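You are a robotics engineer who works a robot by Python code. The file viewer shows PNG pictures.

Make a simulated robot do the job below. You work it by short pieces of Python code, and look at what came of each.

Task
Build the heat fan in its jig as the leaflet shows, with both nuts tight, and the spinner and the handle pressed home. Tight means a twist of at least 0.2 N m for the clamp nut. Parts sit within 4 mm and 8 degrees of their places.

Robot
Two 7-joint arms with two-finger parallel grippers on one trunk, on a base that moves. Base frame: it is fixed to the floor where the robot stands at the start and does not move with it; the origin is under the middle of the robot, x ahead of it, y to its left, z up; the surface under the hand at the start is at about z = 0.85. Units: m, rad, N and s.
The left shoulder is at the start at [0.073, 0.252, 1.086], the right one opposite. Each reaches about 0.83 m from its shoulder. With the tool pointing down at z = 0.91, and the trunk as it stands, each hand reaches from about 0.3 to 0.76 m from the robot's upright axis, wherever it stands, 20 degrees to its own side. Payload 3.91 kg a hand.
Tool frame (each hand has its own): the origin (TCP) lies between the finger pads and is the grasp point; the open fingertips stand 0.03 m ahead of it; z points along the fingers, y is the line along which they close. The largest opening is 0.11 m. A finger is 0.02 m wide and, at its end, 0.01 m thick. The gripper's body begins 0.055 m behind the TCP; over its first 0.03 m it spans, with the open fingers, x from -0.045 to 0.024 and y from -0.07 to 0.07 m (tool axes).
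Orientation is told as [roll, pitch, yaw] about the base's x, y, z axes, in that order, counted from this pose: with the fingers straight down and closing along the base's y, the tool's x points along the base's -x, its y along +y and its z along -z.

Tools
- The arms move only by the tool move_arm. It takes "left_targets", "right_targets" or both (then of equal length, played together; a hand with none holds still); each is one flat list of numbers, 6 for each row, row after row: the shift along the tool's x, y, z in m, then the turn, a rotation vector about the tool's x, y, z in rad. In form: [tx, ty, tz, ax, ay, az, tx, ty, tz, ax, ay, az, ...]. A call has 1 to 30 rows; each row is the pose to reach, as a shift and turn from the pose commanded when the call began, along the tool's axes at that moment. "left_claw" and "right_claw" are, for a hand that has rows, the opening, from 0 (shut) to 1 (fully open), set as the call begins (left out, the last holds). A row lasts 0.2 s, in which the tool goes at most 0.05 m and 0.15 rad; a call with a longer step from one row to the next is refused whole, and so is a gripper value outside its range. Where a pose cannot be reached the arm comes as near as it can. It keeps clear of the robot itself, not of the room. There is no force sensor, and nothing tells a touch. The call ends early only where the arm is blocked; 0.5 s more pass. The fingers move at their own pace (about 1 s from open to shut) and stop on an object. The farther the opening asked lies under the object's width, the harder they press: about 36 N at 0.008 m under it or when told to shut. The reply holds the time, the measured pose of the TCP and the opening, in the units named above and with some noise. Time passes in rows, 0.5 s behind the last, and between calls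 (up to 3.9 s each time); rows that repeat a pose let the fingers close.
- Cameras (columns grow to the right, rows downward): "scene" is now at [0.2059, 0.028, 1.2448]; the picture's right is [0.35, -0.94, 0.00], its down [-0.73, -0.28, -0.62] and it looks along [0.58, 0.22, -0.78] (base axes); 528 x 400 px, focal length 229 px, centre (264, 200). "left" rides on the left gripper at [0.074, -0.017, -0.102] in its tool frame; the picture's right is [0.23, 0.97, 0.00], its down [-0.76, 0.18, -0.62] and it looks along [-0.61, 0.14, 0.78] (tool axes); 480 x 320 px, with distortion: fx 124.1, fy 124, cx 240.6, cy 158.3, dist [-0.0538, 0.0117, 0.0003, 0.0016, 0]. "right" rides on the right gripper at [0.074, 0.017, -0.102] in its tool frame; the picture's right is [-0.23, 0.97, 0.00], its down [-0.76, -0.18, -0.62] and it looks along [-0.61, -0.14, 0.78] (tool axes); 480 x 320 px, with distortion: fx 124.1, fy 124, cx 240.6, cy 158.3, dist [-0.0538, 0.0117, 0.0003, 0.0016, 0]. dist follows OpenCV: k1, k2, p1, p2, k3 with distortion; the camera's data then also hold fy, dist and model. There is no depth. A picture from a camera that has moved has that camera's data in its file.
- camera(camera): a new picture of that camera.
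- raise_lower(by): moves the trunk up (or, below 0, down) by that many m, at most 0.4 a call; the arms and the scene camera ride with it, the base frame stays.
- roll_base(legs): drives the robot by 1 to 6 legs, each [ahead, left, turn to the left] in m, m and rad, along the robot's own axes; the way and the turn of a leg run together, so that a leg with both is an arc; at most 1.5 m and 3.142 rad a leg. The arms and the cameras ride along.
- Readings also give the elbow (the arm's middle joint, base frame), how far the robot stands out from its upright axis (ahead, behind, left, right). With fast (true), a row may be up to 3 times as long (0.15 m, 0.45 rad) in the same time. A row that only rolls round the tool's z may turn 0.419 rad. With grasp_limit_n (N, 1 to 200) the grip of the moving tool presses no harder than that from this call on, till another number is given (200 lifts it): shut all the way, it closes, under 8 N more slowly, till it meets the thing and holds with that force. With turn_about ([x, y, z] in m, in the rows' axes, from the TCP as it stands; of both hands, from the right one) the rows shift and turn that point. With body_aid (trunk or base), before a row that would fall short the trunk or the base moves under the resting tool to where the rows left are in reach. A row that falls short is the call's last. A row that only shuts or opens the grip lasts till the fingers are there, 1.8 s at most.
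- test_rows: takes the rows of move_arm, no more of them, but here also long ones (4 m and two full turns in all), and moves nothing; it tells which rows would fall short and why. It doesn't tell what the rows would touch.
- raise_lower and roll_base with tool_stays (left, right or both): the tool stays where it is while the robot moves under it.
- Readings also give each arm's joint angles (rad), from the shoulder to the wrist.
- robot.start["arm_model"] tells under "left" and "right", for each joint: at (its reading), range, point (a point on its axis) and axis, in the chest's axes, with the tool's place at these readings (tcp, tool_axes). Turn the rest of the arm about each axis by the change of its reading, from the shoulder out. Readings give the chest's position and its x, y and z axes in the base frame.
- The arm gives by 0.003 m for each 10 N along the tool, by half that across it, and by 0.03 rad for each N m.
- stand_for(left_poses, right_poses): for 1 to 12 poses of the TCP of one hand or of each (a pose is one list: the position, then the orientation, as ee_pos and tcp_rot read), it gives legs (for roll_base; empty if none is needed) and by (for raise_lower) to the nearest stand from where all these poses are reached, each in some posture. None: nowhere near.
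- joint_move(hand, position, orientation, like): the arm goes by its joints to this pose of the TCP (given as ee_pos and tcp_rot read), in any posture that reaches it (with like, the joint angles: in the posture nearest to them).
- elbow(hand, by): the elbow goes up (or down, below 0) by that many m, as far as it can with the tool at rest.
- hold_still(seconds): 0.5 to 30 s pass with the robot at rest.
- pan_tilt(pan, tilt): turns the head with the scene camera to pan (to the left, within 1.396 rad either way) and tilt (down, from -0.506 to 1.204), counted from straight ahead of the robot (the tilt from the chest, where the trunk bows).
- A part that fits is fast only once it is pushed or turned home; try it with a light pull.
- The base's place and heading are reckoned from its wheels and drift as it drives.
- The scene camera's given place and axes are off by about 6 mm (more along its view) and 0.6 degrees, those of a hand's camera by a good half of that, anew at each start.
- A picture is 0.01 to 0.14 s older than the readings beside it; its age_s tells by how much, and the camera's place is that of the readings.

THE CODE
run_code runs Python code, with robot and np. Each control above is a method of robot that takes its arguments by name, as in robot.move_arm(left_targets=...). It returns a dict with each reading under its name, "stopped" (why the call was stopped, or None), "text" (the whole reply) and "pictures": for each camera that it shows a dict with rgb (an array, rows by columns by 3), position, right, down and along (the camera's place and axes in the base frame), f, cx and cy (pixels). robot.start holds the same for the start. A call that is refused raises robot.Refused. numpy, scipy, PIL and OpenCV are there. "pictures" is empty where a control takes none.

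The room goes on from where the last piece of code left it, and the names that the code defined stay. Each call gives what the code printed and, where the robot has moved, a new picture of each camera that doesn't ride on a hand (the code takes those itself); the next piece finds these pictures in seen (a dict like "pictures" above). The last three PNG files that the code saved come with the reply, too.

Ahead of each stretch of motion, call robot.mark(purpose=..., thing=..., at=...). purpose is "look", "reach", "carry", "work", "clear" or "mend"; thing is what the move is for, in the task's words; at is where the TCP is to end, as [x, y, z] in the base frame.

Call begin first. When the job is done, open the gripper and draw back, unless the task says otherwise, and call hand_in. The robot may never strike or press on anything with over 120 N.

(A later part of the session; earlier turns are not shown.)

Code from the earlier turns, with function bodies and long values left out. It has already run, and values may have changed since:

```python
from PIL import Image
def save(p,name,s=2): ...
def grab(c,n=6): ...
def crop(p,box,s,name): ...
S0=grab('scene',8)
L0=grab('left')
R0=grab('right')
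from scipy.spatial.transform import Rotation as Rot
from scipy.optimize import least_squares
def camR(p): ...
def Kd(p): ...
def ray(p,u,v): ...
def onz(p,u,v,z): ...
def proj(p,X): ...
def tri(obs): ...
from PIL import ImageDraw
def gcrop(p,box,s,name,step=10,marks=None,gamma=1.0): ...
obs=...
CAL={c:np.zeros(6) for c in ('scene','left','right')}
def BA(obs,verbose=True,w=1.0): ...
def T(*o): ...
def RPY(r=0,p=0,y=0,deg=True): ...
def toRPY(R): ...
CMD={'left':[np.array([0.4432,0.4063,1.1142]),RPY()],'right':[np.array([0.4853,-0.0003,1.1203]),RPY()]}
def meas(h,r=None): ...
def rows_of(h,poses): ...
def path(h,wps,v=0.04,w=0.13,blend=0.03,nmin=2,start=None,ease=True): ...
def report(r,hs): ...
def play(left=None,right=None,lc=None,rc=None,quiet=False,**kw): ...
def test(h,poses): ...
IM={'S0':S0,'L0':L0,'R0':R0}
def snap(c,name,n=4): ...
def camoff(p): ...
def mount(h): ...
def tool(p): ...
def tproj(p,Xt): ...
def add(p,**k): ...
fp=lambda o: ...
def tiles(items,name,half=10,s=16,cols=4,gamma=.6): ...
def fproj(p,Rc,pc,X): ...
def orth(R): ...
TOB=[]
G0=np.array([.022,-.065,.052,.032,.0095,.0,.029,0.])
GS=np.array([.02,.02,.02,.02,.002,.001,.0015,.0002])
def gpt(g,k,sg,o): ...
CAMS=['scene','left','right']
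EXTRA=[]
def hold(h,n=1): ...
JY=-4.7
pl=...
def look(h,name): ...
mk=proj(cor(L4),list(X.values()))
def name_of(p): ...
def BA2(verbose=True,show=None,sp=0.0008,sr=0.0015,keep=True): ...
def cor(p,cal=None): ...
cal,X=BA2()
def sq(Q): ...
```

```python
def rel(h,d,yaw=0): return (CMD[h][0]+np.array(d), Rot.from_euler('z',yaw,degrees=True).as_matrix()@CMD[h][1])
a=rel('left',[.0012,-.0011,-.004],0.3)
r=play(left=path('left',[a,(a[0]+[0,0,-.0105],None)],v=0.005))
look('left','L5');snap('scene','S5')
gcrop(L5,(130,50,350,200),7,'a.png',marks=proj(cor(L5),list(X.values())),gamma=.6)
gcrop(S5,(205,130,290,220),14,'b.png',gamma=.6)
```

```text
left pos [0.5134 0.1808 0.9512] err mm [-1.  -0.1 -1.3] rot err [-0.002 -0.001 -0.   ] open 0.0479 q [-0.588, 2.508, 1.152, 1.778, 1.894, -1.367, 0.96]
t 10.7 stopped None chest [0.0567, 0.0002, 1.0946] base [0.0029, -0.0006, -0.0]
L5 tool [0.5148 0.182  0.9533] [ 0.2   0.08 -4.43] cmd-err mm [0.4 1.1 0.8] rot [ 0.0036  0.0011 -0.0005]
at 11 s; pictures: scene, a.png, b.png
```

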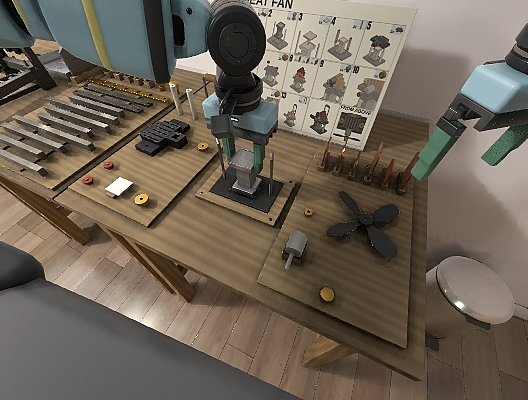

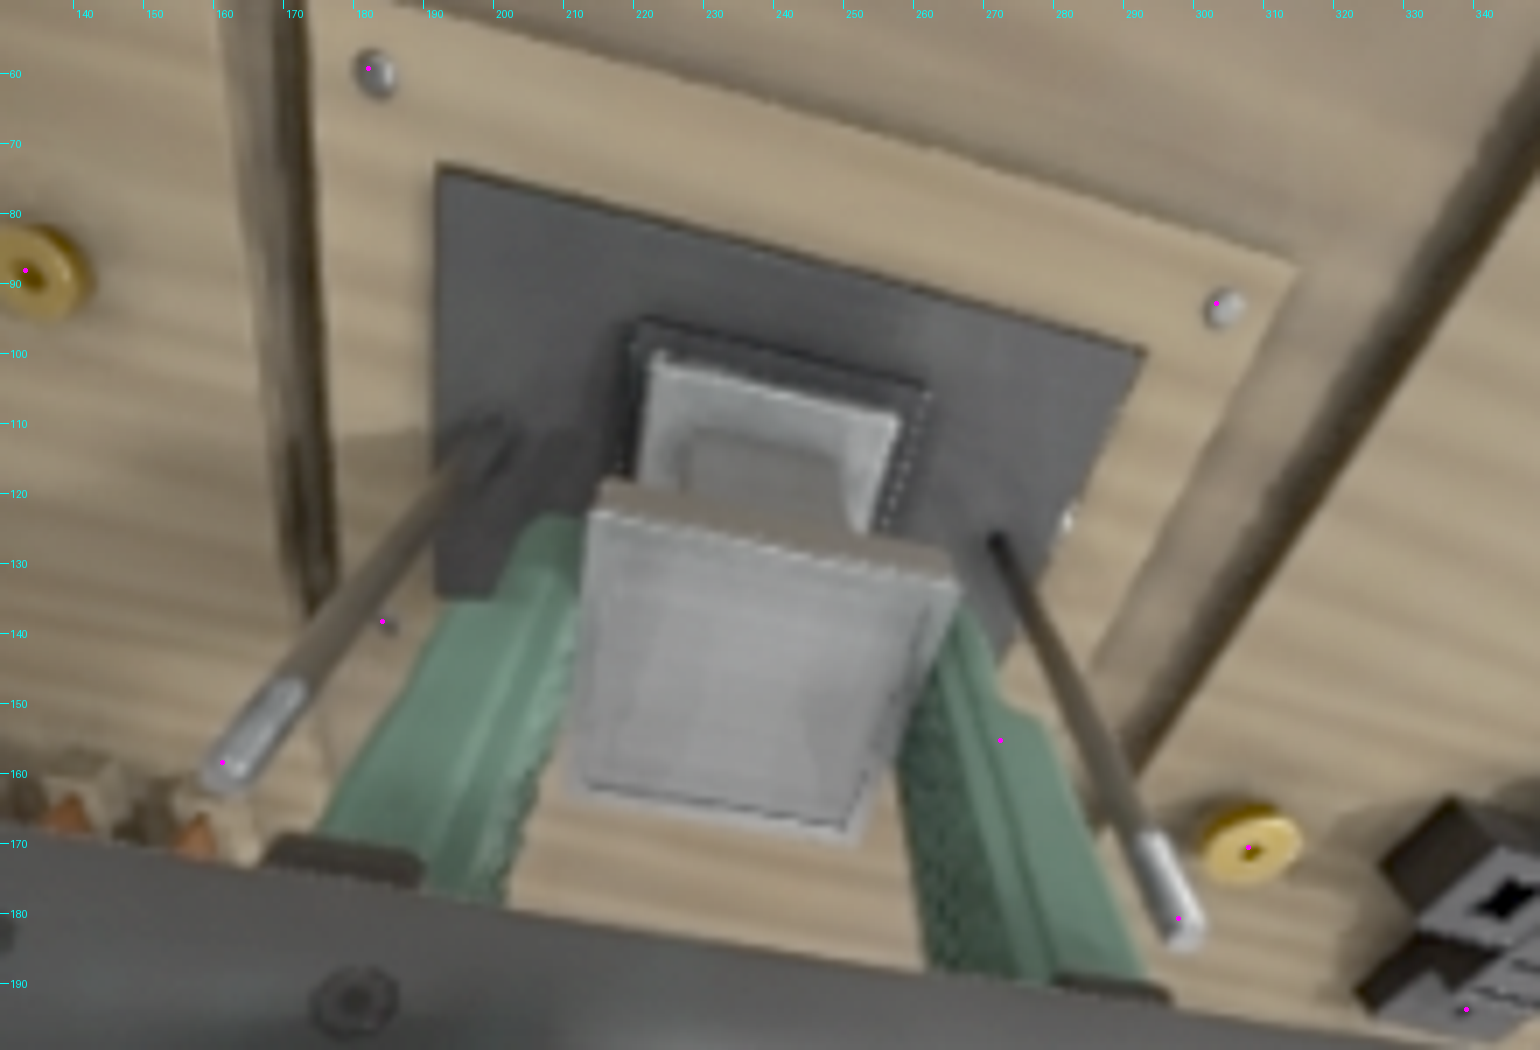

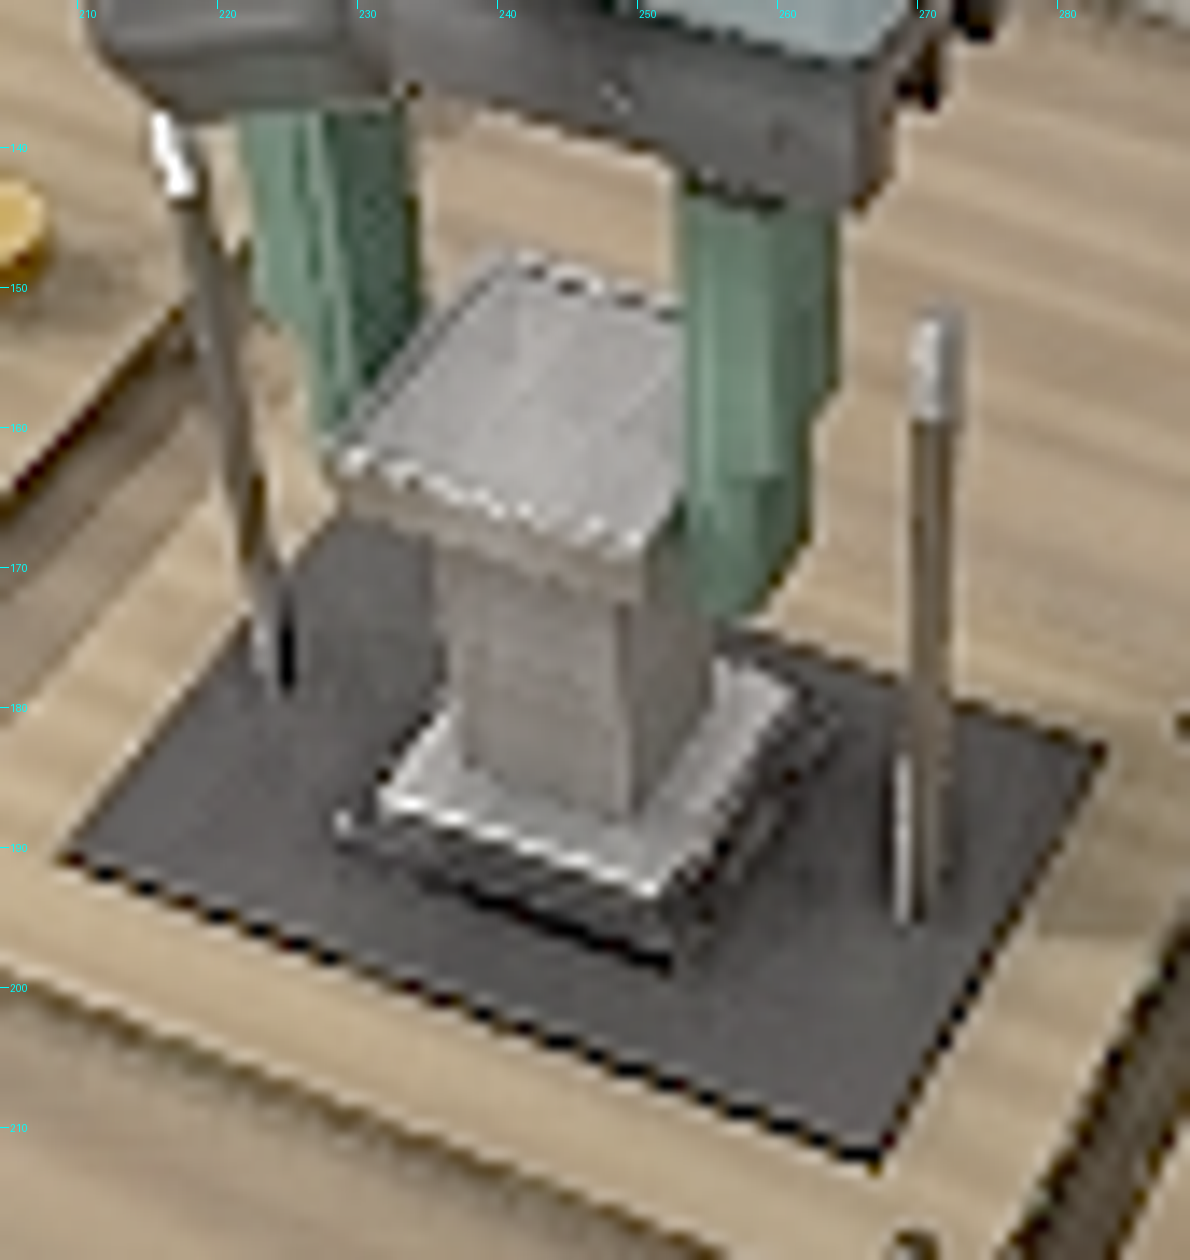

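```python
robot.mark(purpose='clear',thing='column',at=[0.514,0.181,1.03])
r=play(left=hold('left'),lc=0.060,quiet=True)
robot.mark(purpose='reach',thing='module',at=[0.4145,0.4346,0.90])
c=CMD['left'][0]
r=play(left=path('left',[([c[0],c[1],1.0],None),([0.47,0.215,1.03],None),([0.4145,0.4346,0.99],RPY(0,0,-5.9)),([0.4145,0.4346,0.922],None)],blend=0.03))
look('left','L6');snap('scene','S6')
gcrop(L6,(170,70,310,190),11,'a.png',marks=proj(cor(L6),list(X.values())),gamma=.8)
gcrop(L4,(380,20,480,110),13,'b.png',gamma=.8)
gcrop(S6,(205,130,290,220),14,'c.png',gamma=.8)
```

```text
left pos [0.414  0.4355 0.922 ] err mm [-0.5  0.9  0. ] rot err [-0.001 -0.004 -0.001] open 0.0596 q [-0.394, 1.707, 0.958, 2.039, 1.655, -1.552, 0.471]
t 14.0 stopped None chest [0.0555, -0.0006, 1.0962] base [0.0029, -0.0006, -0.0]
L6 tool [0.4136 0.4352 0.9225] [-0.11 -0.18 -6.08] cmd-err mm [-0.9  0.6  0.5] rot [-0.0023 -0.0029 -0.0032]
at 14 s; pictures: scene, a.png, b.png, c.png
```

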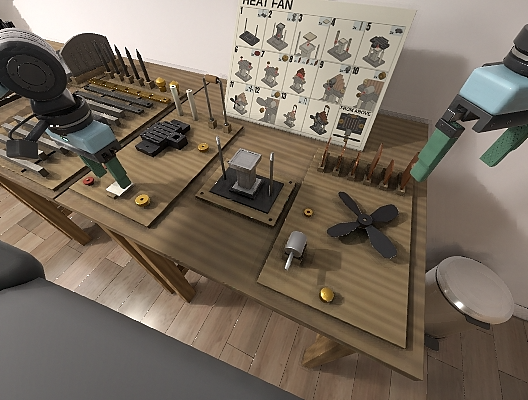

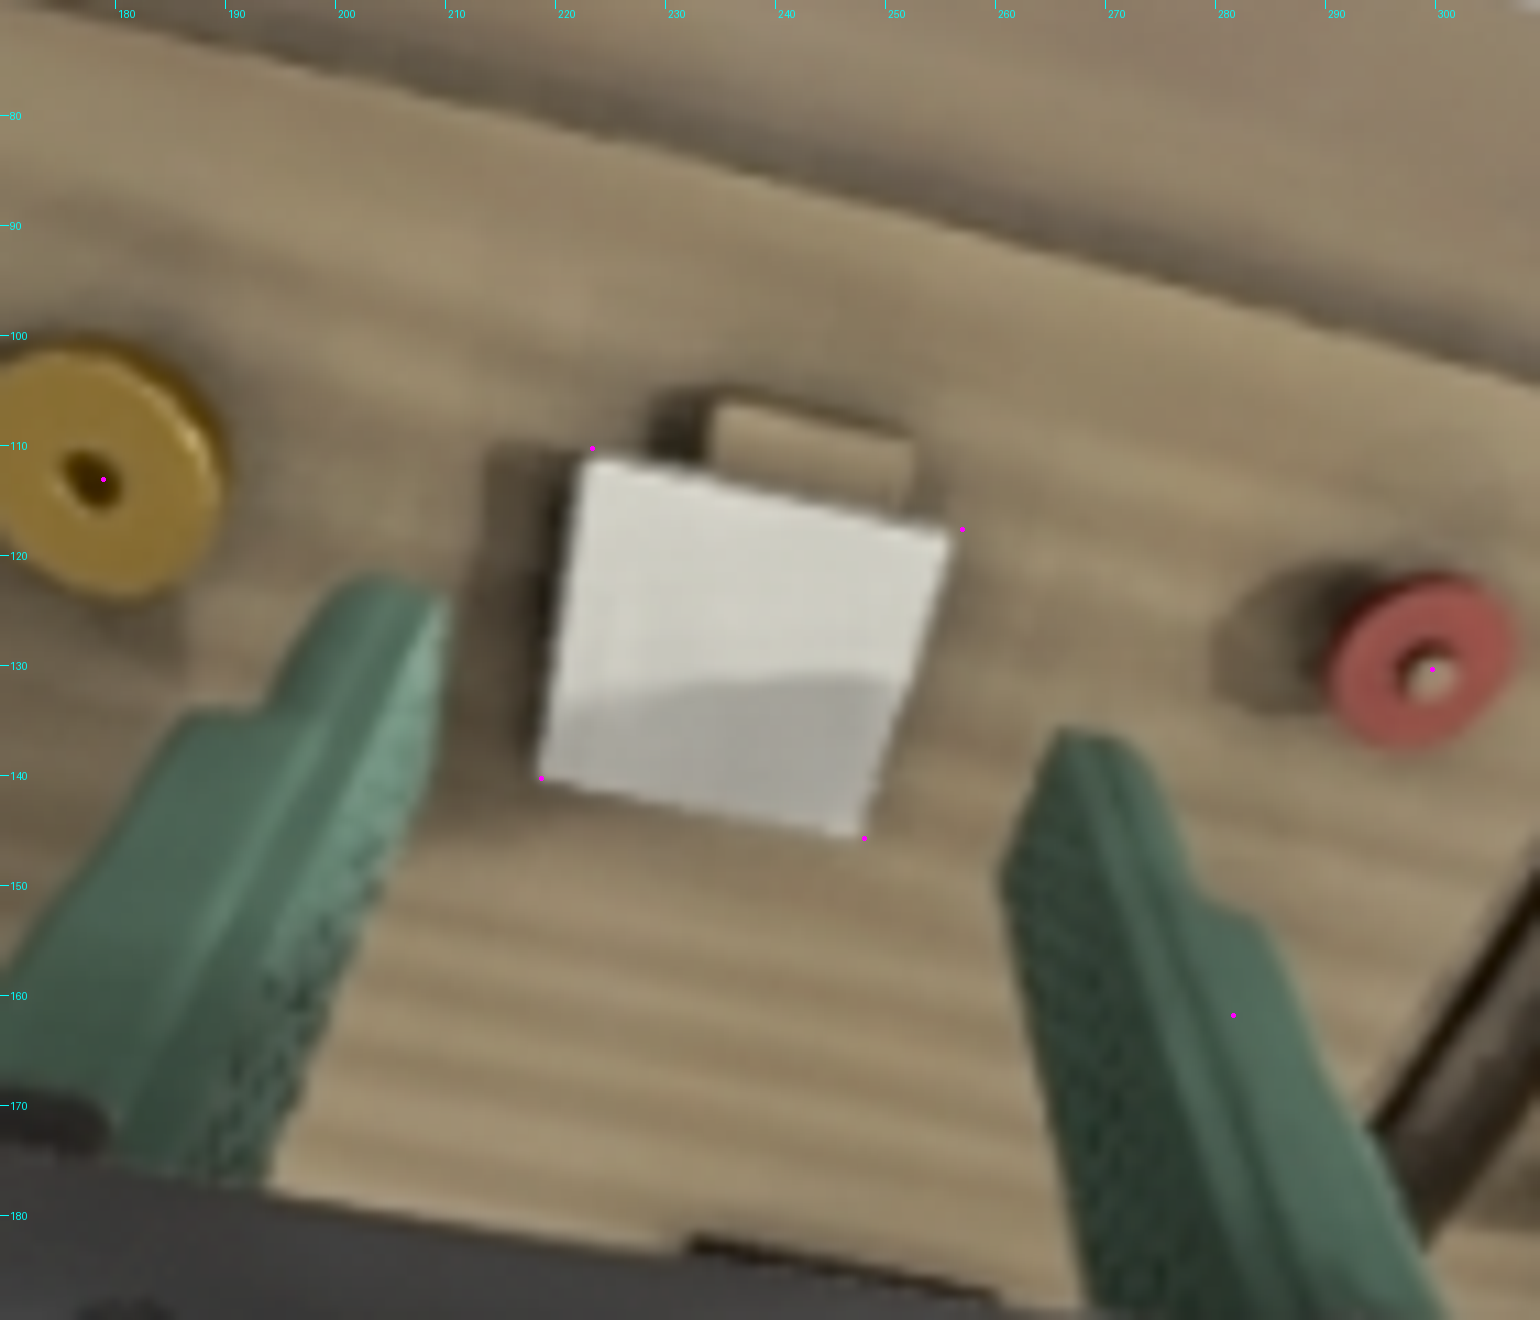

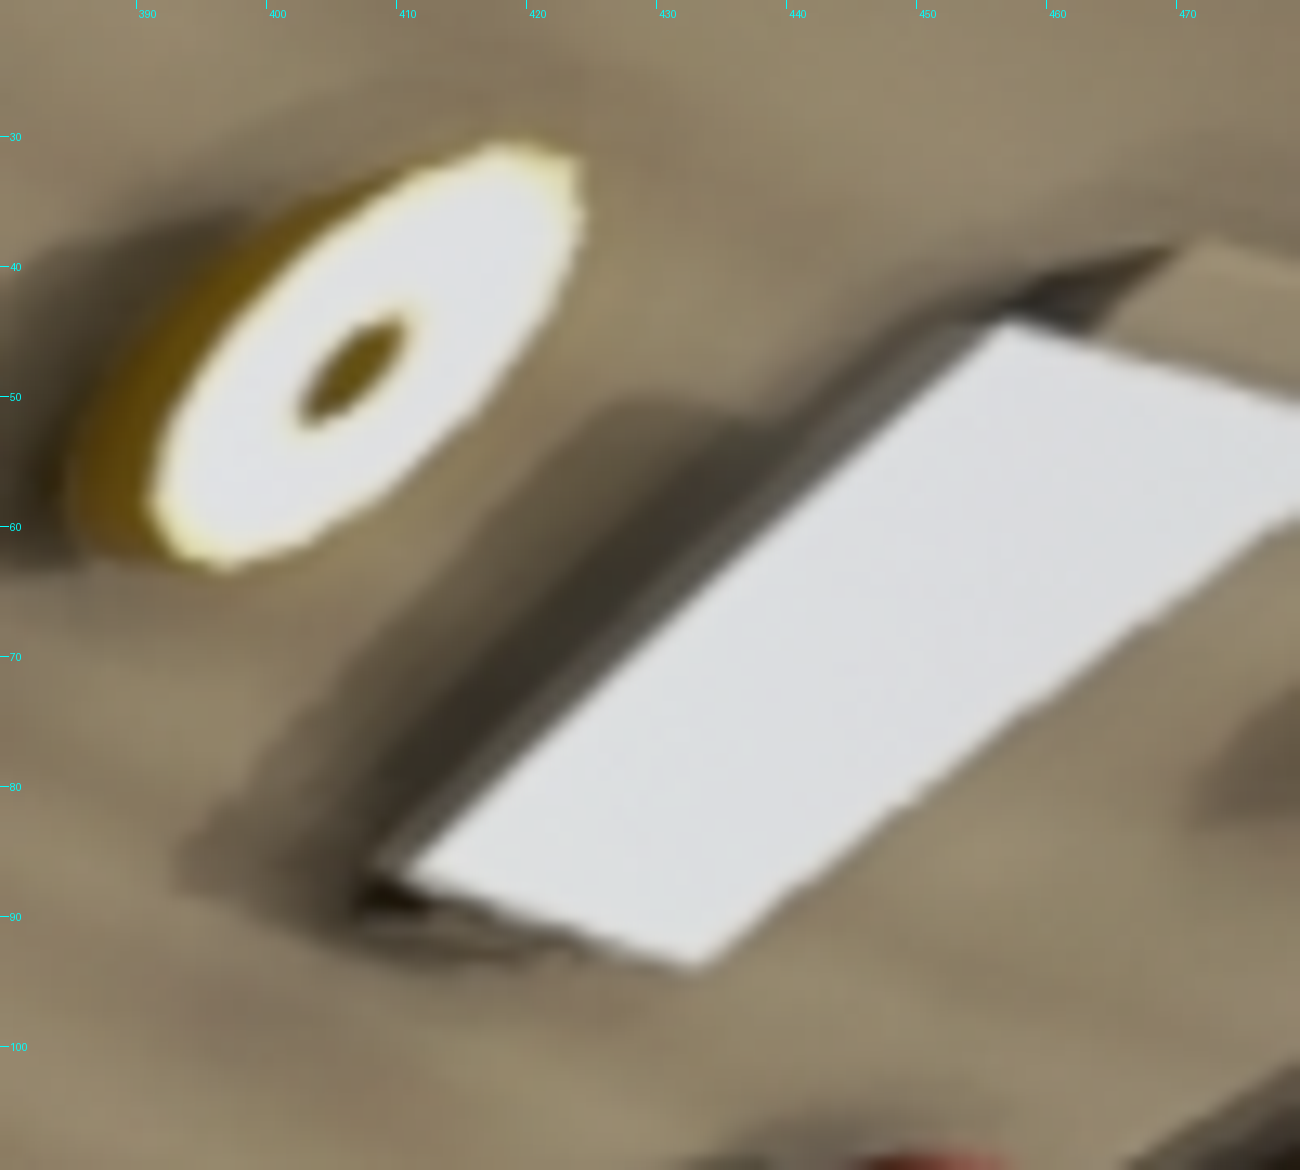

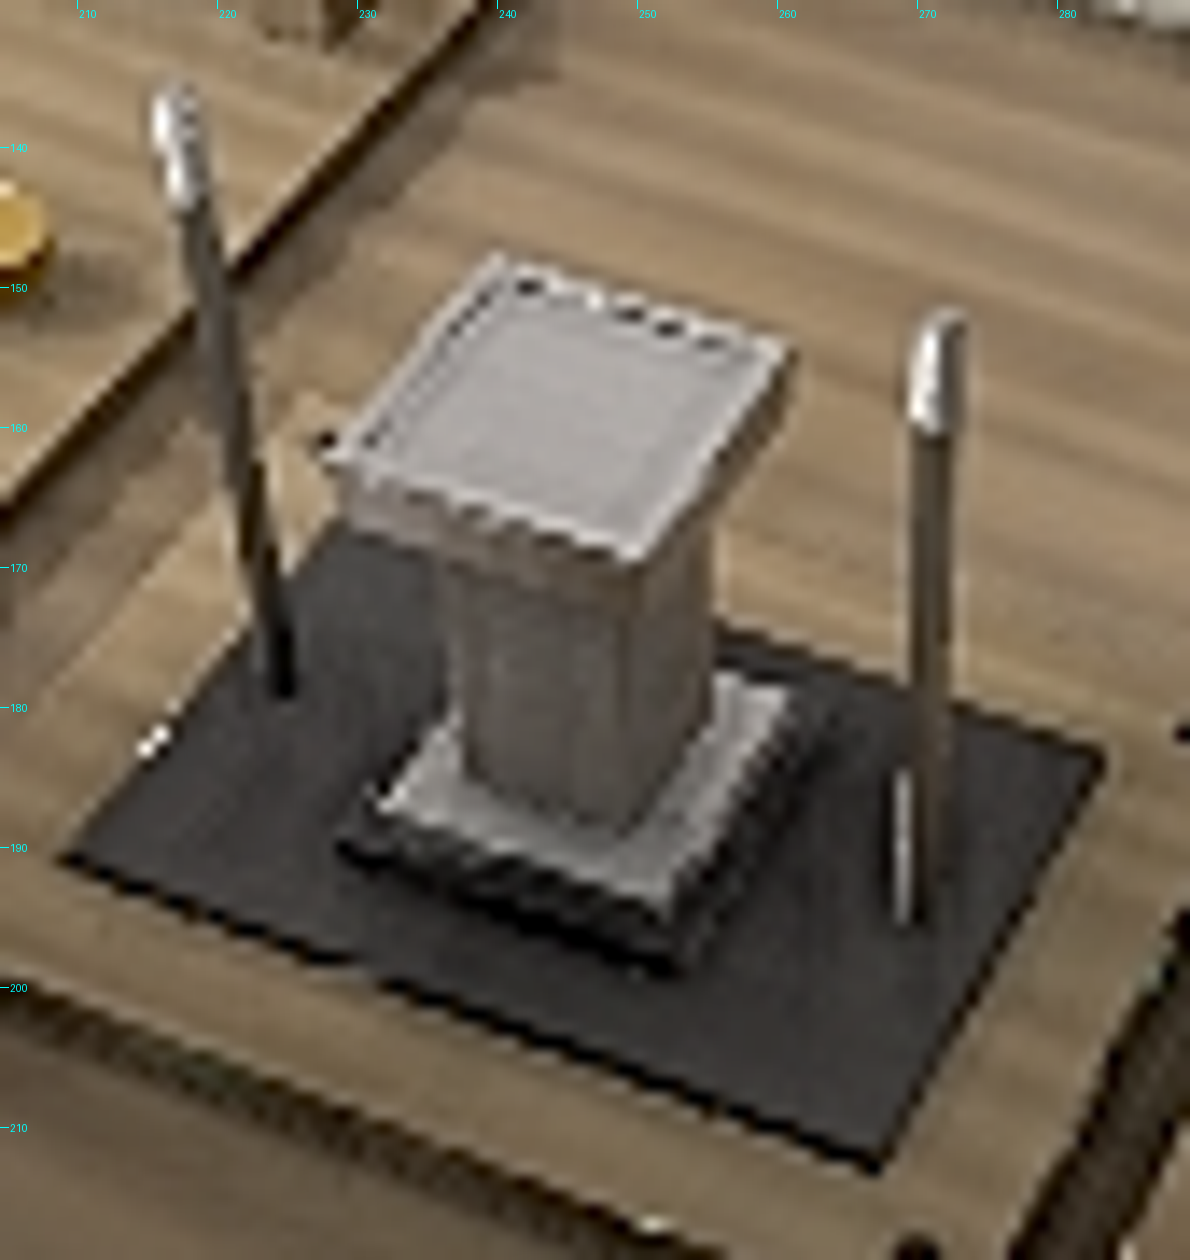

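```python
from scipy.ndimage import map_coordinates, gaussian_filter1d
def chan(p,mode='g'):
    a=p['rgb'].astype(float)
    if callable(mode): return mode(a)
    return {'g':a.mean(2),'b':a[...,2],'rb':a[...,0]-a[...,2],'rg':a[...,0]-a[...,1],'gr':a[...,1]-a[...,0]}[mode]
def wproj(p,Xs):
    q=cor(p); return fproj(p,camR(q),q['position'],np.atleast_2d(Xs))
def find_edges(img,uv,nrm,pol,rng,thr):
    t=np.arange(-rng-1,rng+1.01,.2); pts=uv[:,None,:]+t[None,:,None]*nrm[:,None,:]
    tg=np.c_[-nrm[:,1],nrm[:,0]]
    pr=sum(map_coordinates(img,[pts[...,1]+k*tg[:,1:2],pts[...,0]+k*tg[:,0:1]],order=3,mode='nearest') for k in(-.6,0,.6))/3
    g=gaussian_filter1d(pr,2,axis=1,order=1)/.2; g=np.where(pol[:,None]==0,np.abs(g),g*pol[:,None])
    m=np.abs(t)<=rng+1e-6; gg=np.where(m[None],g,-1e9); i=gg.argmax(1); k=np.arange(len(i))
    y0,y1,y2=g[k,i-1],g[k,i],g[k,i+1]; ok=(y1>thr)&(y1>=y0)&(y1>=y2)
    off=t[i]+.2*np.clip(.5*(y0-y2)/np.minimum(y0-2*y1+y2,-1e-9),-1,1)
    ok&=(uv[:,0]>3)&(uv[:,0]<img.shape[1]-4)&(uv[:,1]>3)&(uv[:,1]<img.shape[0]-4)
    return uv+off[:,None]*nrm,ok
def seg(a,b,inside,pol,n=10,m=.1):
    """points on a straight edge, with a point on its inner side; pol=+1: brighter outside"""
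    a,b=np.array(a,float),np.array(b,float); s=np.linspace(m,1-m,n)[:,None]; Pq=a+s*(b-a)
    return np.c_[Pq,Pq+(b-a)*1e-3,np.tile(inside,(n,1)),np.full(n,pol)]
def efit(views,x0,sig,rng=(2.5,1.5,1.),thr=4,draw=None,s=10,verbose=True):
    """views: (picture, channel, model(x)->rows of seg, projector or None)"""
    x0=np.array(x0,float); x=x0.copy(); sig=np.array(sig,float); imgs=[chan(v[0],v[1]) for v in views]
    def pj(v,x,Xs): return v[3](x,Xs) if len(v)>3 else wproj(v[0],Xs)
    for rg in rng:
        ms=[]
        for v,img in zip(views,imgs):
            M=v[2](x); uv=pj(v,x,M[:,:3]); tg=pj(v,x,M[:,3:6])-uv; tg/=np.linalg.norm(tg,axis=1)[:,None]; n=np.c_[-tg[:,1],tg[:,0]]
            n*=np.sign(((uv-pj(v,x,M[:,6:9]))*n).sum(1))[:,None]
            e,ok=find_edges(img,uv,n,M[:,9],rg,thr); ms.append((e,n,ok))
        def f(x): return np.concatenate([(((pj(v,x,v[2](x)[:,:3])-e)*n).sum(1)/.25)[ok] for v,(e,n,ok) in zip(views,ms)]+[(x-x0)/sig])
        so=least_squares(f,x,x_scale=sig,loss='soft_l1',f_scale=1.5); x=so.x
    sd=np.sqrt(np.diag(np.linalg.inv(so.jac.T@so.jac)))
    if verbose: print('fit',x,'sd',sd,'n',[int(m[2].sum()) for m in ms],'rms px %.2f'%(.25*np.sqrt(np.mean(so.fun[:-len(x)]**2))))
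    if draw:
        out=[]
        for v,(e,n,ok) in zip(views,ms):
            uv=pj(v,x,v[2](x)[:,:3]); H,W=v[0]['rgb'].shape[:2]; vis=(uv[:,0]>0)&(uv[:,0]<W)&(uv[:,1]>0)&(uv[:,1]<H)
            lo=np.maximum(np.floor(uv[vis].min(0))-8,0).astype(int);hi=np.minimum(np.ceil(uv[vis].max(0))+8,[W,H]).astype(int)
            ss=int(max(2,min(s*2,(1500 if len(views)==1 else 1600/min(len(views),3))//(hi-lo).max())))
            gcrop(v[0],(*lo,*hi),ss,'tmp_.jpg',gamma=.65); im=Image.open('tmp_.jpg').convert('RGB'); d=ImageDraw.Draw(im)
            for q,c in ((uv,(255,0,255)),(e[ok],(0,255,0))):
                for a in (q-lo+.5)*ss: d.ellipse([a[0]-1.5,a[1]-1.5,a[0]+1.5,a[1]+1.5],fill=c)
            out.append(im)
        w=max(i.width for i in out);h=max(i.height for i in out);nc=min(3,len(out)); im=Image.new('RGB',(w*nc,h*((len(out)+nc-1)//nc)))
        for i,o in enumerate(out): im.paste(o,(w*(i%nc),h*(i//nc)))
        im.save(draw)
    return x
def Rz(a): return Rot.from_euler('z',a).as_matrix()
def rect(c,yaw,a,b): return np.array([[-a,-b,0],[-a,b,0],[a,b,0],[a,-b,0]])@Rz(yaw).T+c
def rectm(c,yaw,a,b,pol,sides=(0,1,2,3),n=10):
    Q=rect(np.array(c),yaw,a,b); return np.vstack([seg(Q[i],Q[(i+1)%4],c,pol,n) for i in sides])
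def corners(p,c,yaw,a,mode,pol):
    x=efit([(p,mode,lambda x:rectm([x[0],x[1],c[2]],x[2],x[3],x[4],pol))],[c[0],c[1],yaw,a,a],[.003,.003,.05,.002,.002],verbose=False)
    print(name_of(p),x); return wproj(p,rect(np.array([x[0],x[1],c[2]]),x[2],x[3],x[4]))
for p in (L0,L1,L2,L6,S0): corners(p,[.4145,.4346,.8717],np.radians(-5.9),.02,'b',-1)
uv=corners(L6,[.4145,.4346,.8717],np.radians(-5.9),.02,'b',-1)
add(L6,m1=uv[0],m2=uv[1],m3=uv[2],m4=uv[3],nut1=(177.9,113.2),red1=(299.5,130.8))
add(L5,FR=(183.2,60),FL=(304.4,93.5),BR=(184.8,138.8),nut2=(308.2,171.3),collar=(134.2,89),hole2=(338.8,194))
add(L4,m1=(456.6,43.8),m4=(410.2,86.6),m3=(433.3,94.5))
cal,X=BA2(show=['m1','m2','m3','m4','nut1','red1','rodL','rodR']); CAL.update(cal)
x=efit([(p,'b',lambda x:rectm(x[:3],x[3],x[4],x[4],-1)) for p in (L0,L1,L2,L6,S0)],[.4145,.4346,.8717,np.radians(-5.9),.02],[.003,.003,.003,.05,.002],draw='a.png')
def ttool(p):
    R=orth(camR(p)); e=p.get('e',np.zeros(6)); q=dict(p); q['position']=np.array(p['position'])+R@e[:3]; q['right'],q['down'],q['along']=(R@Rot.from_rotvec(e[3:]).as_matrix()).T
    return tool(q)
print(ttool(L6)[0],ttool(L5)[0],ttool(L4)[0],ttool(L2)[0])
```

```text
L0 [ 0.4149  0.4345 -0.1109  0.0201  0.0203]
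L1 [ 0.4148  0.4345 -0.1007  0.0201  0.0201]
L2 [ 0.4146  0.4347 -0.1023  0.0201  0.0201]
L6 [ 0.4151  0.4339 -0.1063  0.0202  0.0202]
S0 [ 0.4143  0.4348 -0.1002  0.0202  0.0201]
L6 [ 0.4151  0.4339 -0.1063  0.0202  0.0202]
S0 shift mm [ 0.1  0.  -0. ] rot [-0.0001 -0.0001 -0.0004]
L0 shift mm [-0.3  0.4  0.2] rot [ 0.0002  0.0005 -0.0011]
R0 shift mm [0.4 0.8 0.3] rot [ 0.0001 -0.0007  0.0002]
L1 shift mm [ 0.3 -0.1  0.1] rot [ 0.0003  0.0004 -0.0002]
R1 shift mm [ 0.1  0.3 -0.1] rot [0.0009 0.0004 0.0002]
L4 shift mm [-0.  -0.9 -0.2] rot [-0.0005 -0.0002  0.001 ]
L5 shift mm [-0.5 -1.  -0.3] rot [-0.0004  0.0001  0.0003]
L2 shift mm [ 0.  -0.2  0.3] rot [-0.0004 -0.0004 -0.0003]
L6 shift mm [ 0.1  0.5 -0.3] rot [ 0.0002 -0.0001  0.0003]
scene [-0.0002 -0.0006  0.0078  0.002   0.0085  0.0052] sd [0.0014 0.0016 0.0019 0.0029 0.0026 0.002 ]
left [ 0.0037  0.0009  0.0104 -0.0005  0.0021 -0.0015] sd [0.0002 0.0008 0.0016 0.0023 0.0013 0.0011]
right [ 0.0041  0.0006 -0.0026 -0.0041  0.0052  0.0022] sd [0.0003 0.0008 0.0016 0.0023 0.0015 0.0013]
g [ 0.0231 -0.0656  0.0465  0.0255  0.0097  0.0011  0.0289  0.    ] cost 69.14059230949118 362
rodL [0.5202 0.238  0.9763] [0.9 0.5 1.7] (-0.0 0.0) (0.0 0.3) (0.0 -0.3) (-0.1 0.0)
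rodR [0.511  0.1261 0.9773] [0.8 0.5 1.7] (-0.0 0.2) (-0.4 -0.1) (0.2 0.2) (-0.1 -0.0) (0.1 0.0)
nut1 [0.4008 0.3652 0.8742] [0.8 0.5 1.7] (-0.0 0.1) (-0.2 0.3) (-0.3 0.1) (0.1 -0.0) (-0.0 -0.2) (0.1 -0.0) (0.2 0.0)
red1 [0.4054 0.5146 0.8721] [0.8 0.7 1.9] (0.1 -0.1) (0.2 -0.0) (-0.0 -0.1) (0.0 0.1) (-0.1 -0.1)
m1 [0.3927 0.4165 0.8721] [0.8 0.5 1.7] (-0.3 -0.0) (-0.1 -0.0) (0.0 0.0) (-0.0 0.0) (0.1 -0.0) (-0.1 0.0)
m2 [0.3965 0.4566 0.8724] [0.8 0.5 1.8] (-0.0 -0.2) (-0.2 0.2) (0.2 -0.0) (-0.2 0.0) (0.1 -0.2)
m3 [0.4368 0.4524 0.873 ] [0.8 0.5 1.8] (-0.2 -0.0) (-0.4 -0.1) (0.3 0.0) (-0.1 -0.3) (-0.2 0.0) (0.1 0.2)
m4 [0.4326 0.4121 0.8724] [0.8 0.5 1.7] (0.6 0.1) (0.1 0.0) (0.1 0.1) (0.1 -0.2) (0.1 0.1) (-0.2 0.0)
fit [ 0.4147  0.4345  0.8723 -0.1029  0.0201] sd [0.     0.     0.0001 0.0026 0.    ] n [40, 40, 40, 40, 40] rms px 0.14
[0.4136 0.4358 0.9222] [0.5142 0.181  0.9529] [0.512  0.1833 0.9668] [0.4791 0.4574 0.9495]
at 14 s; pictures: a.png
```

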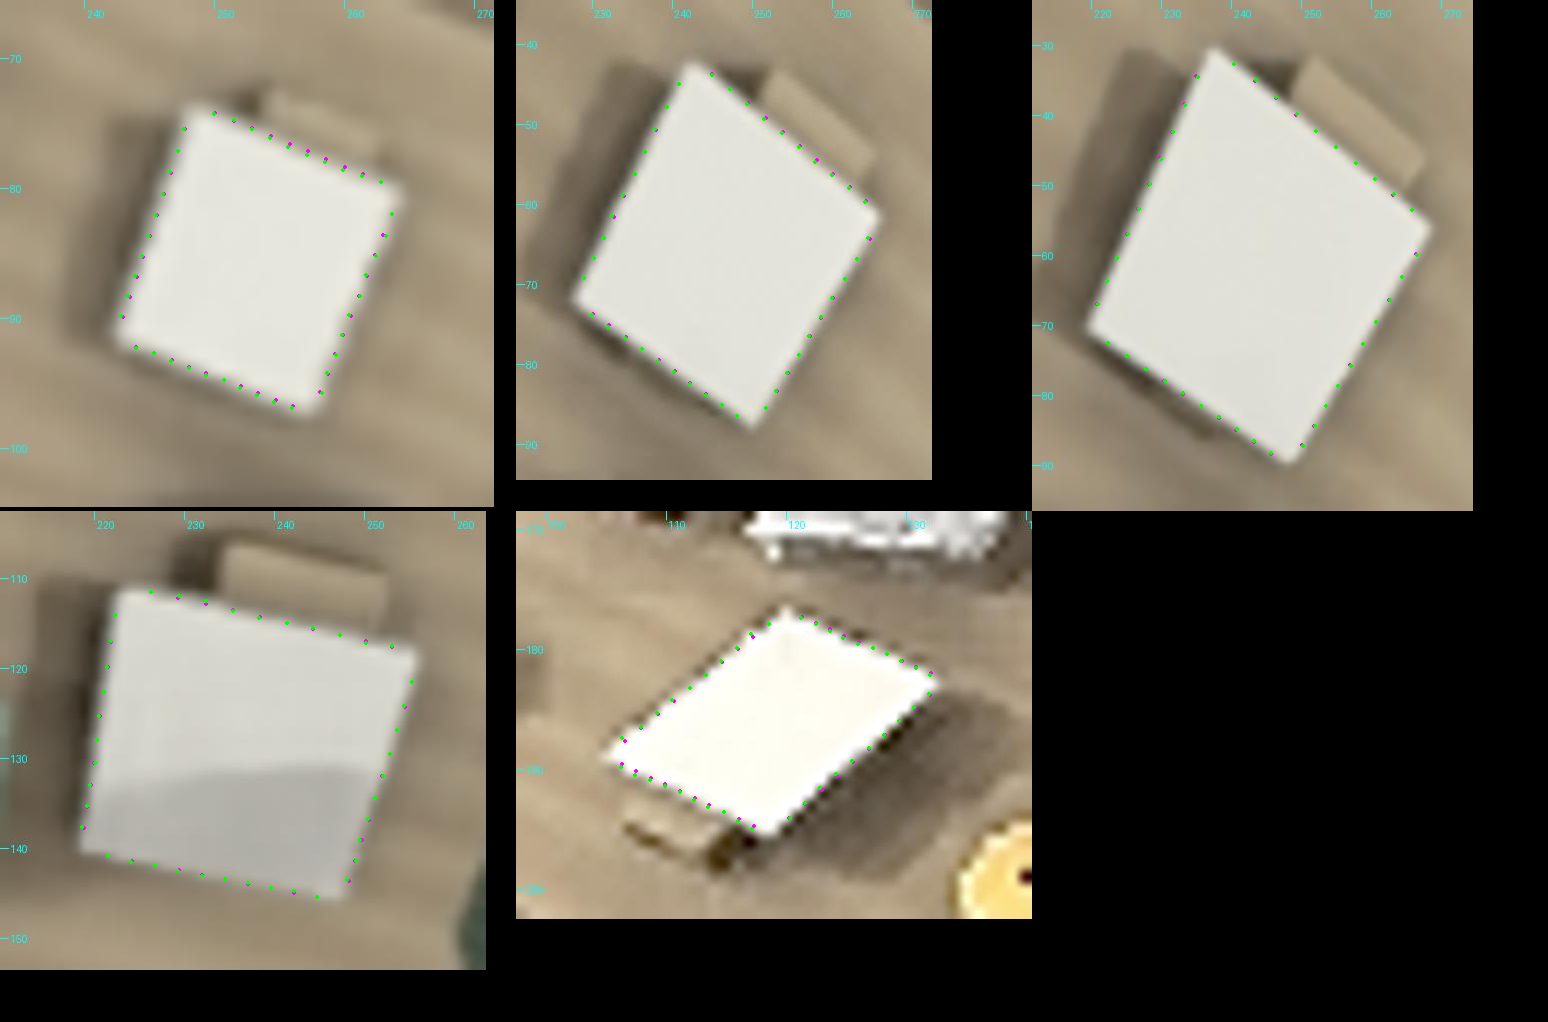

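```python
robot.mark(purpose='reach',thing='module',at=[0.415,0.434,0.897])
r=play(left=path('left',[([0.415,0.434,0.897],RPY(0,0,-5.8))],v=0.015),lc=0.052)
r=play(left=hold('left'),lc=0.0,grasp_limit_n=18)
look('left','L7');snap('scene','S7')
def tpj(p):
    t,M=mount(p['cam']); c=CAL[p['cam']]; Rc=M@Rot.from_rotvec(c[3:]).as_matrix(); pc=t+M@c[:3]
    return lambda x,Xs: fproj(p,Rc,pc,np.atleast_2d(Xs))
x=efit([(L7,'b',lambda x:rectm(x[:3],x[3],.0201,.0201,-1),tpj(L7))],[0,0,.0247,0],[.003,.003,.003,.05],draw='a.png')
gcrop(L7,(170,70,310,190),10,'b.png',gamma=.8)
gcrop(S7,(85,150,160,215),16,'c.png',gamma=.8)
```

```text
left pos [0.4139 0.4349 0.8953] err mm [-1.1  0.9 -1.7] rot err [-0.001 -0.004 -0.003] open 0.0518 q [-0.431, 1.712, 0.918, 2.042, 1.616, -1.482, 0.478]
t 15.3 stopped None chest [0.0555, -0.0007, 1.0962] base [0.0029, -0.0006, -0.0]
left pos [0.4138 0.4348 0.8951] err mm [-1.2  0.8 -1.9] rot err [-0.002 -0.001  0.004] open 0.0394 q [-0.431, 1.712, 0.916, 2.042, 1.616, -1.482, 0.485]
t 16.1 stopped None chest [0.0555, -0.0007, 1.0962] base [0.0029, -0.0006, -0.0]
L7 tool [0.4147 0.4343 0.8965] [-0.11 -0.12 -5.58] cmd-err mm [-0.3  0.3 -0.5] rot [-0.0022 -0.0018  0.0038]
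fit [-0.0007 -0.0002  0.0247 -0.0079] sd [0.0002 0.0001 0.0003 0.0052] n [40] rms px 0.28
at 16 s; pictures: scene, a.png, b.png, c.png
```

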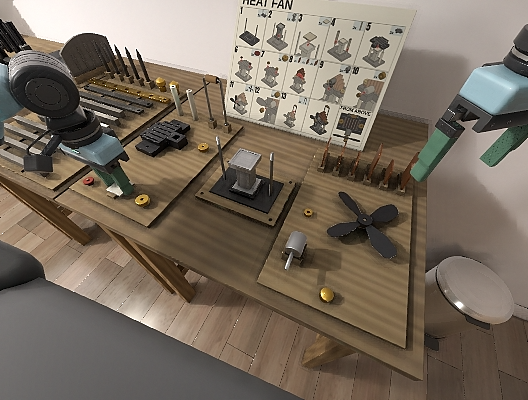

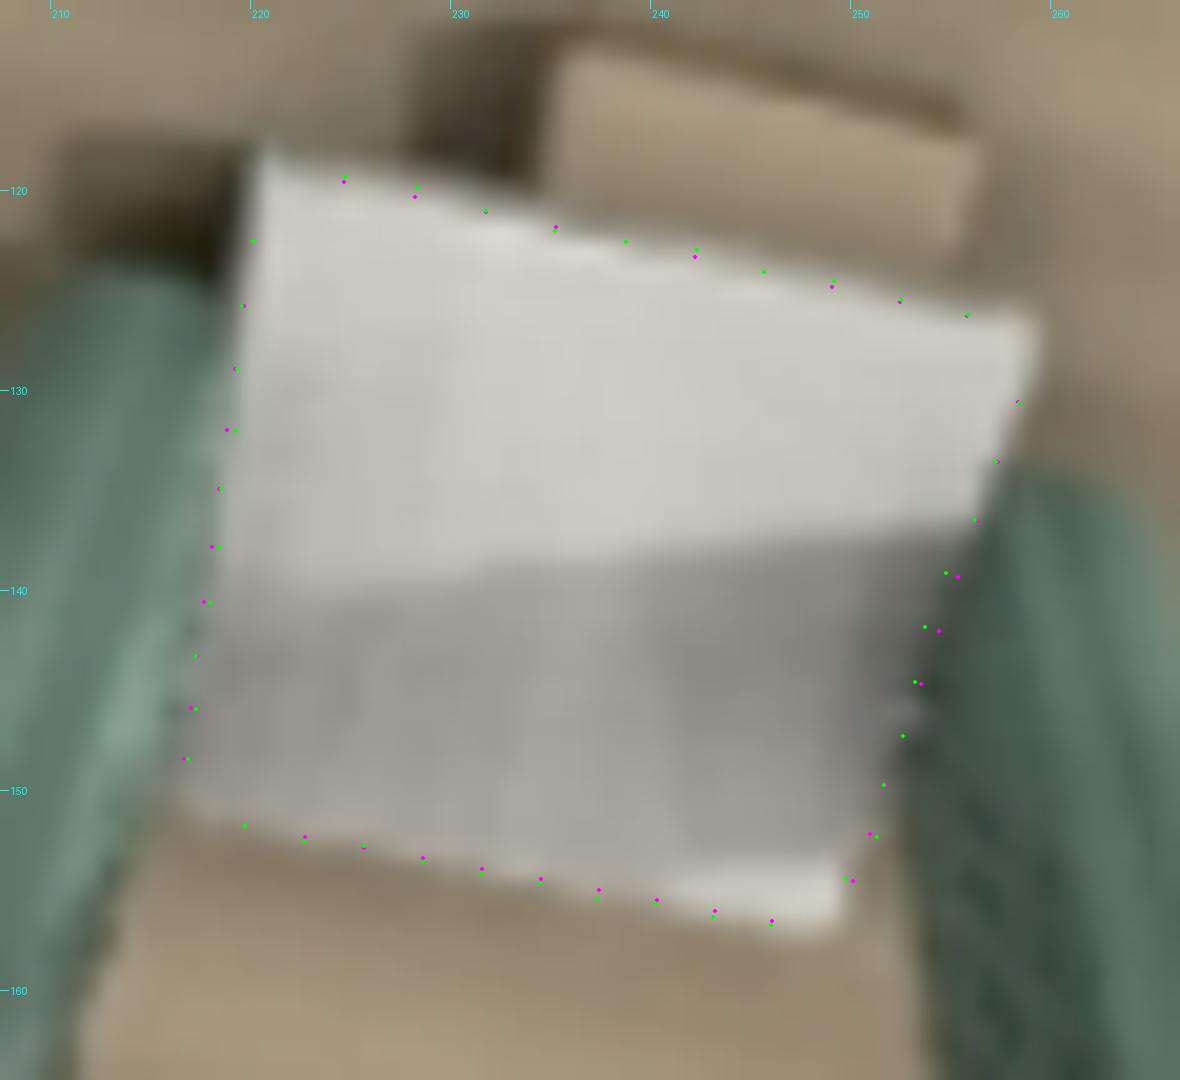

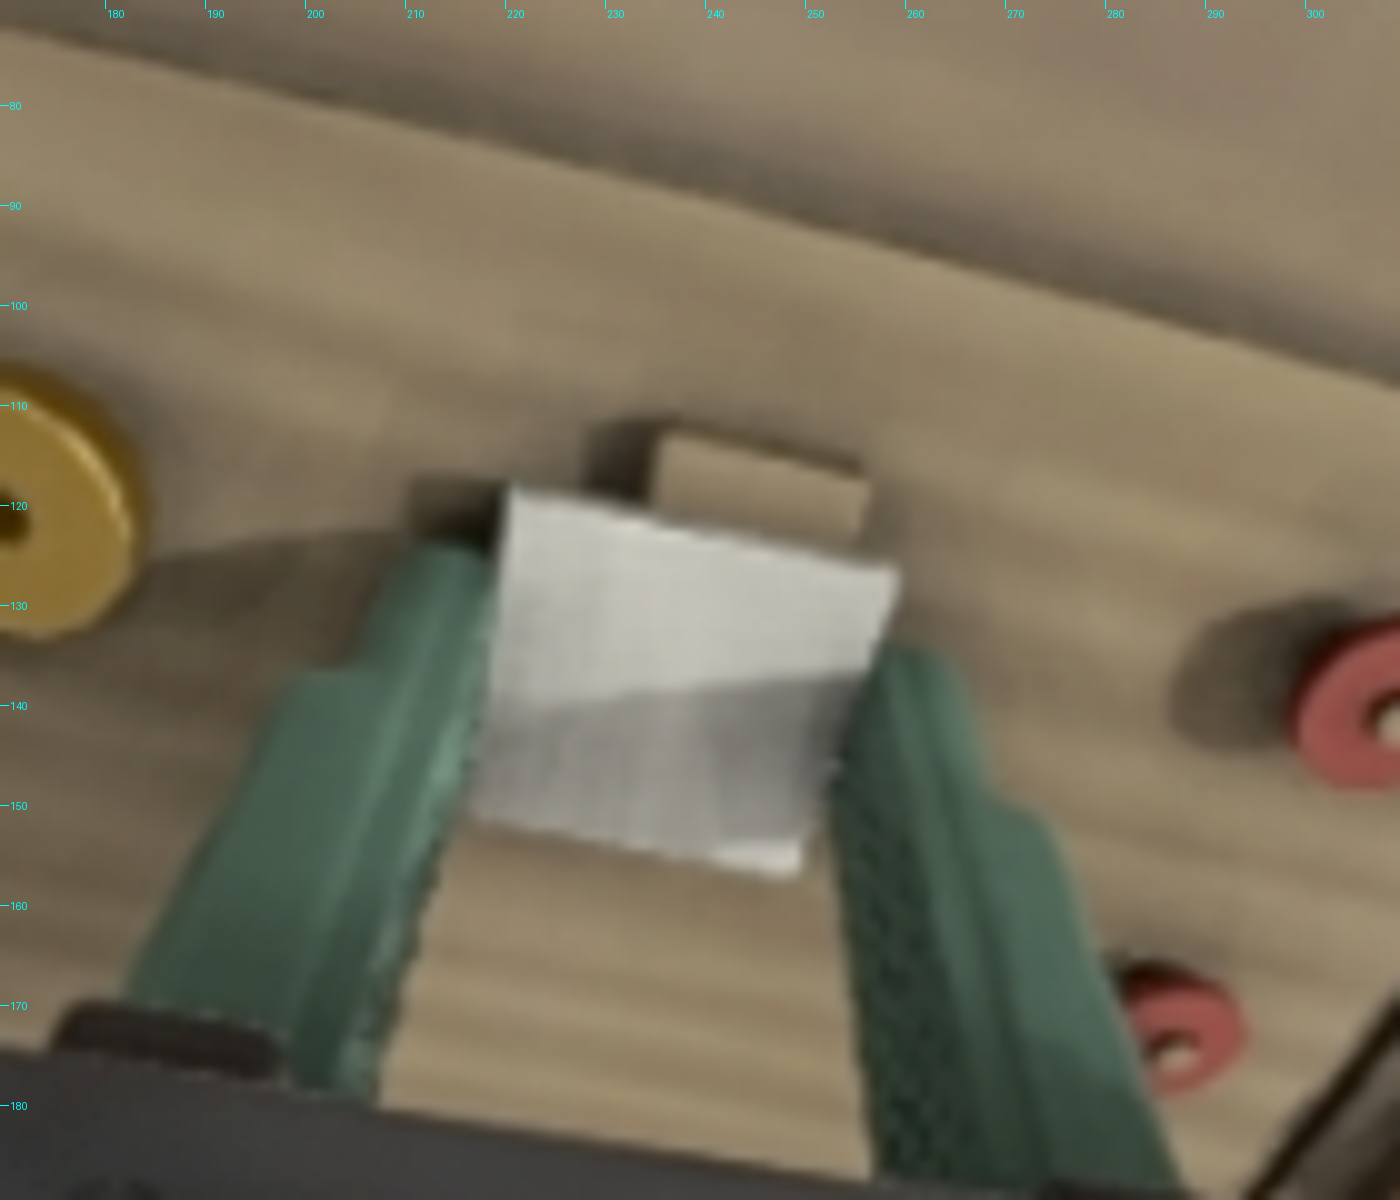

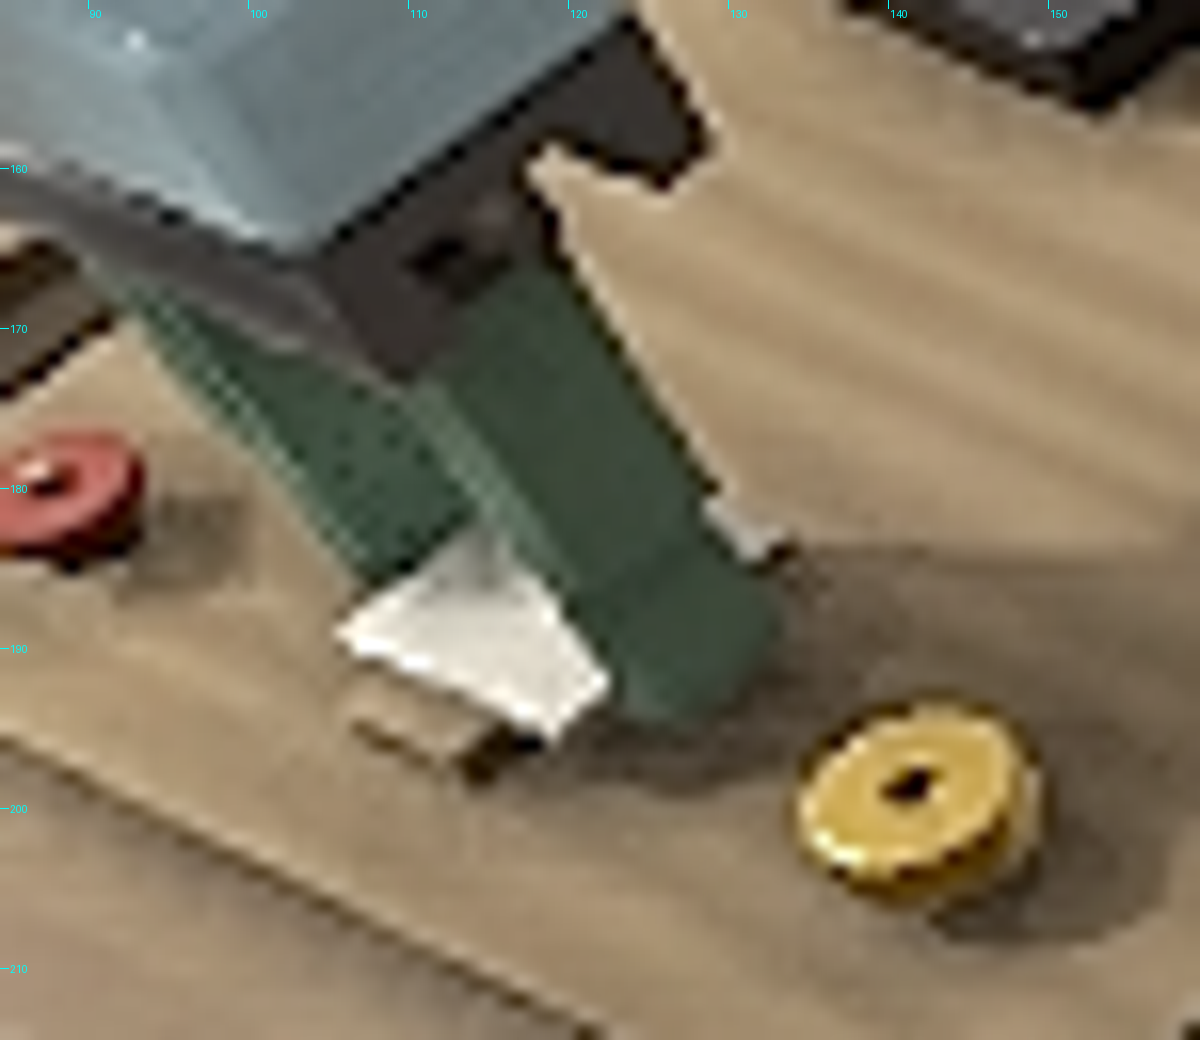

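```python
robot.mark(purpose='carry',thing='module',at=[0.5148,0.1818,0.975])
r=play(left=path('left',[([0.415,0.43,0.96],None),([0.47,0.30,1.035],None),([0.5148,0.1818,1.035],RPY(0,0,JY)),([0.5148,0.1818,0.986],None)],blend=0.03,v=0.036))
look('left','L8');snap('scene','S8')
x=efit([(L8,'b',lambda x:rectm(x[:3],x[3],.0201,.0201,-1),tpj(L8))],[-.0007,0,.0247,0],[.003,.003,.003,.05])
gcrop(L8,(165,55,320,180),10,'a.png',marks=proj(cor(L8),list(X.values())),gamma=.8)
gcrop(L8,(205,100,270,165),20,'b.png',gamma=1.2)
```

```text
left pos [0.5152 0.1824 0.9847] err mm [ 0.4  0.6 -1.3] rot err [0.002 0.002 0.   ] open 0.039 q [-0.529, 2.515, 1.161, 1.751, 1.955, -1.414, 0.929]
t 19.1 stopped None chest [0.0567, -0.0006, 1.0949] base [0.0029, -0.0006, -0.0]
L8 tool [0.5167 0.1816 0.9853] [ 0.08  0.21 -4.71] cmd-err mm [ 1.9 -0.2 -0.7] rot [ 0.0017  0.0035 -0.0002]
fit [ 0.0004 -0.0002  0.0237 -0.0087] sd [0.0002 0.0001 0.0004 0.0062] n [39] rms px 0.47
at 19 s; pictures: scene, a.png, b.png
```

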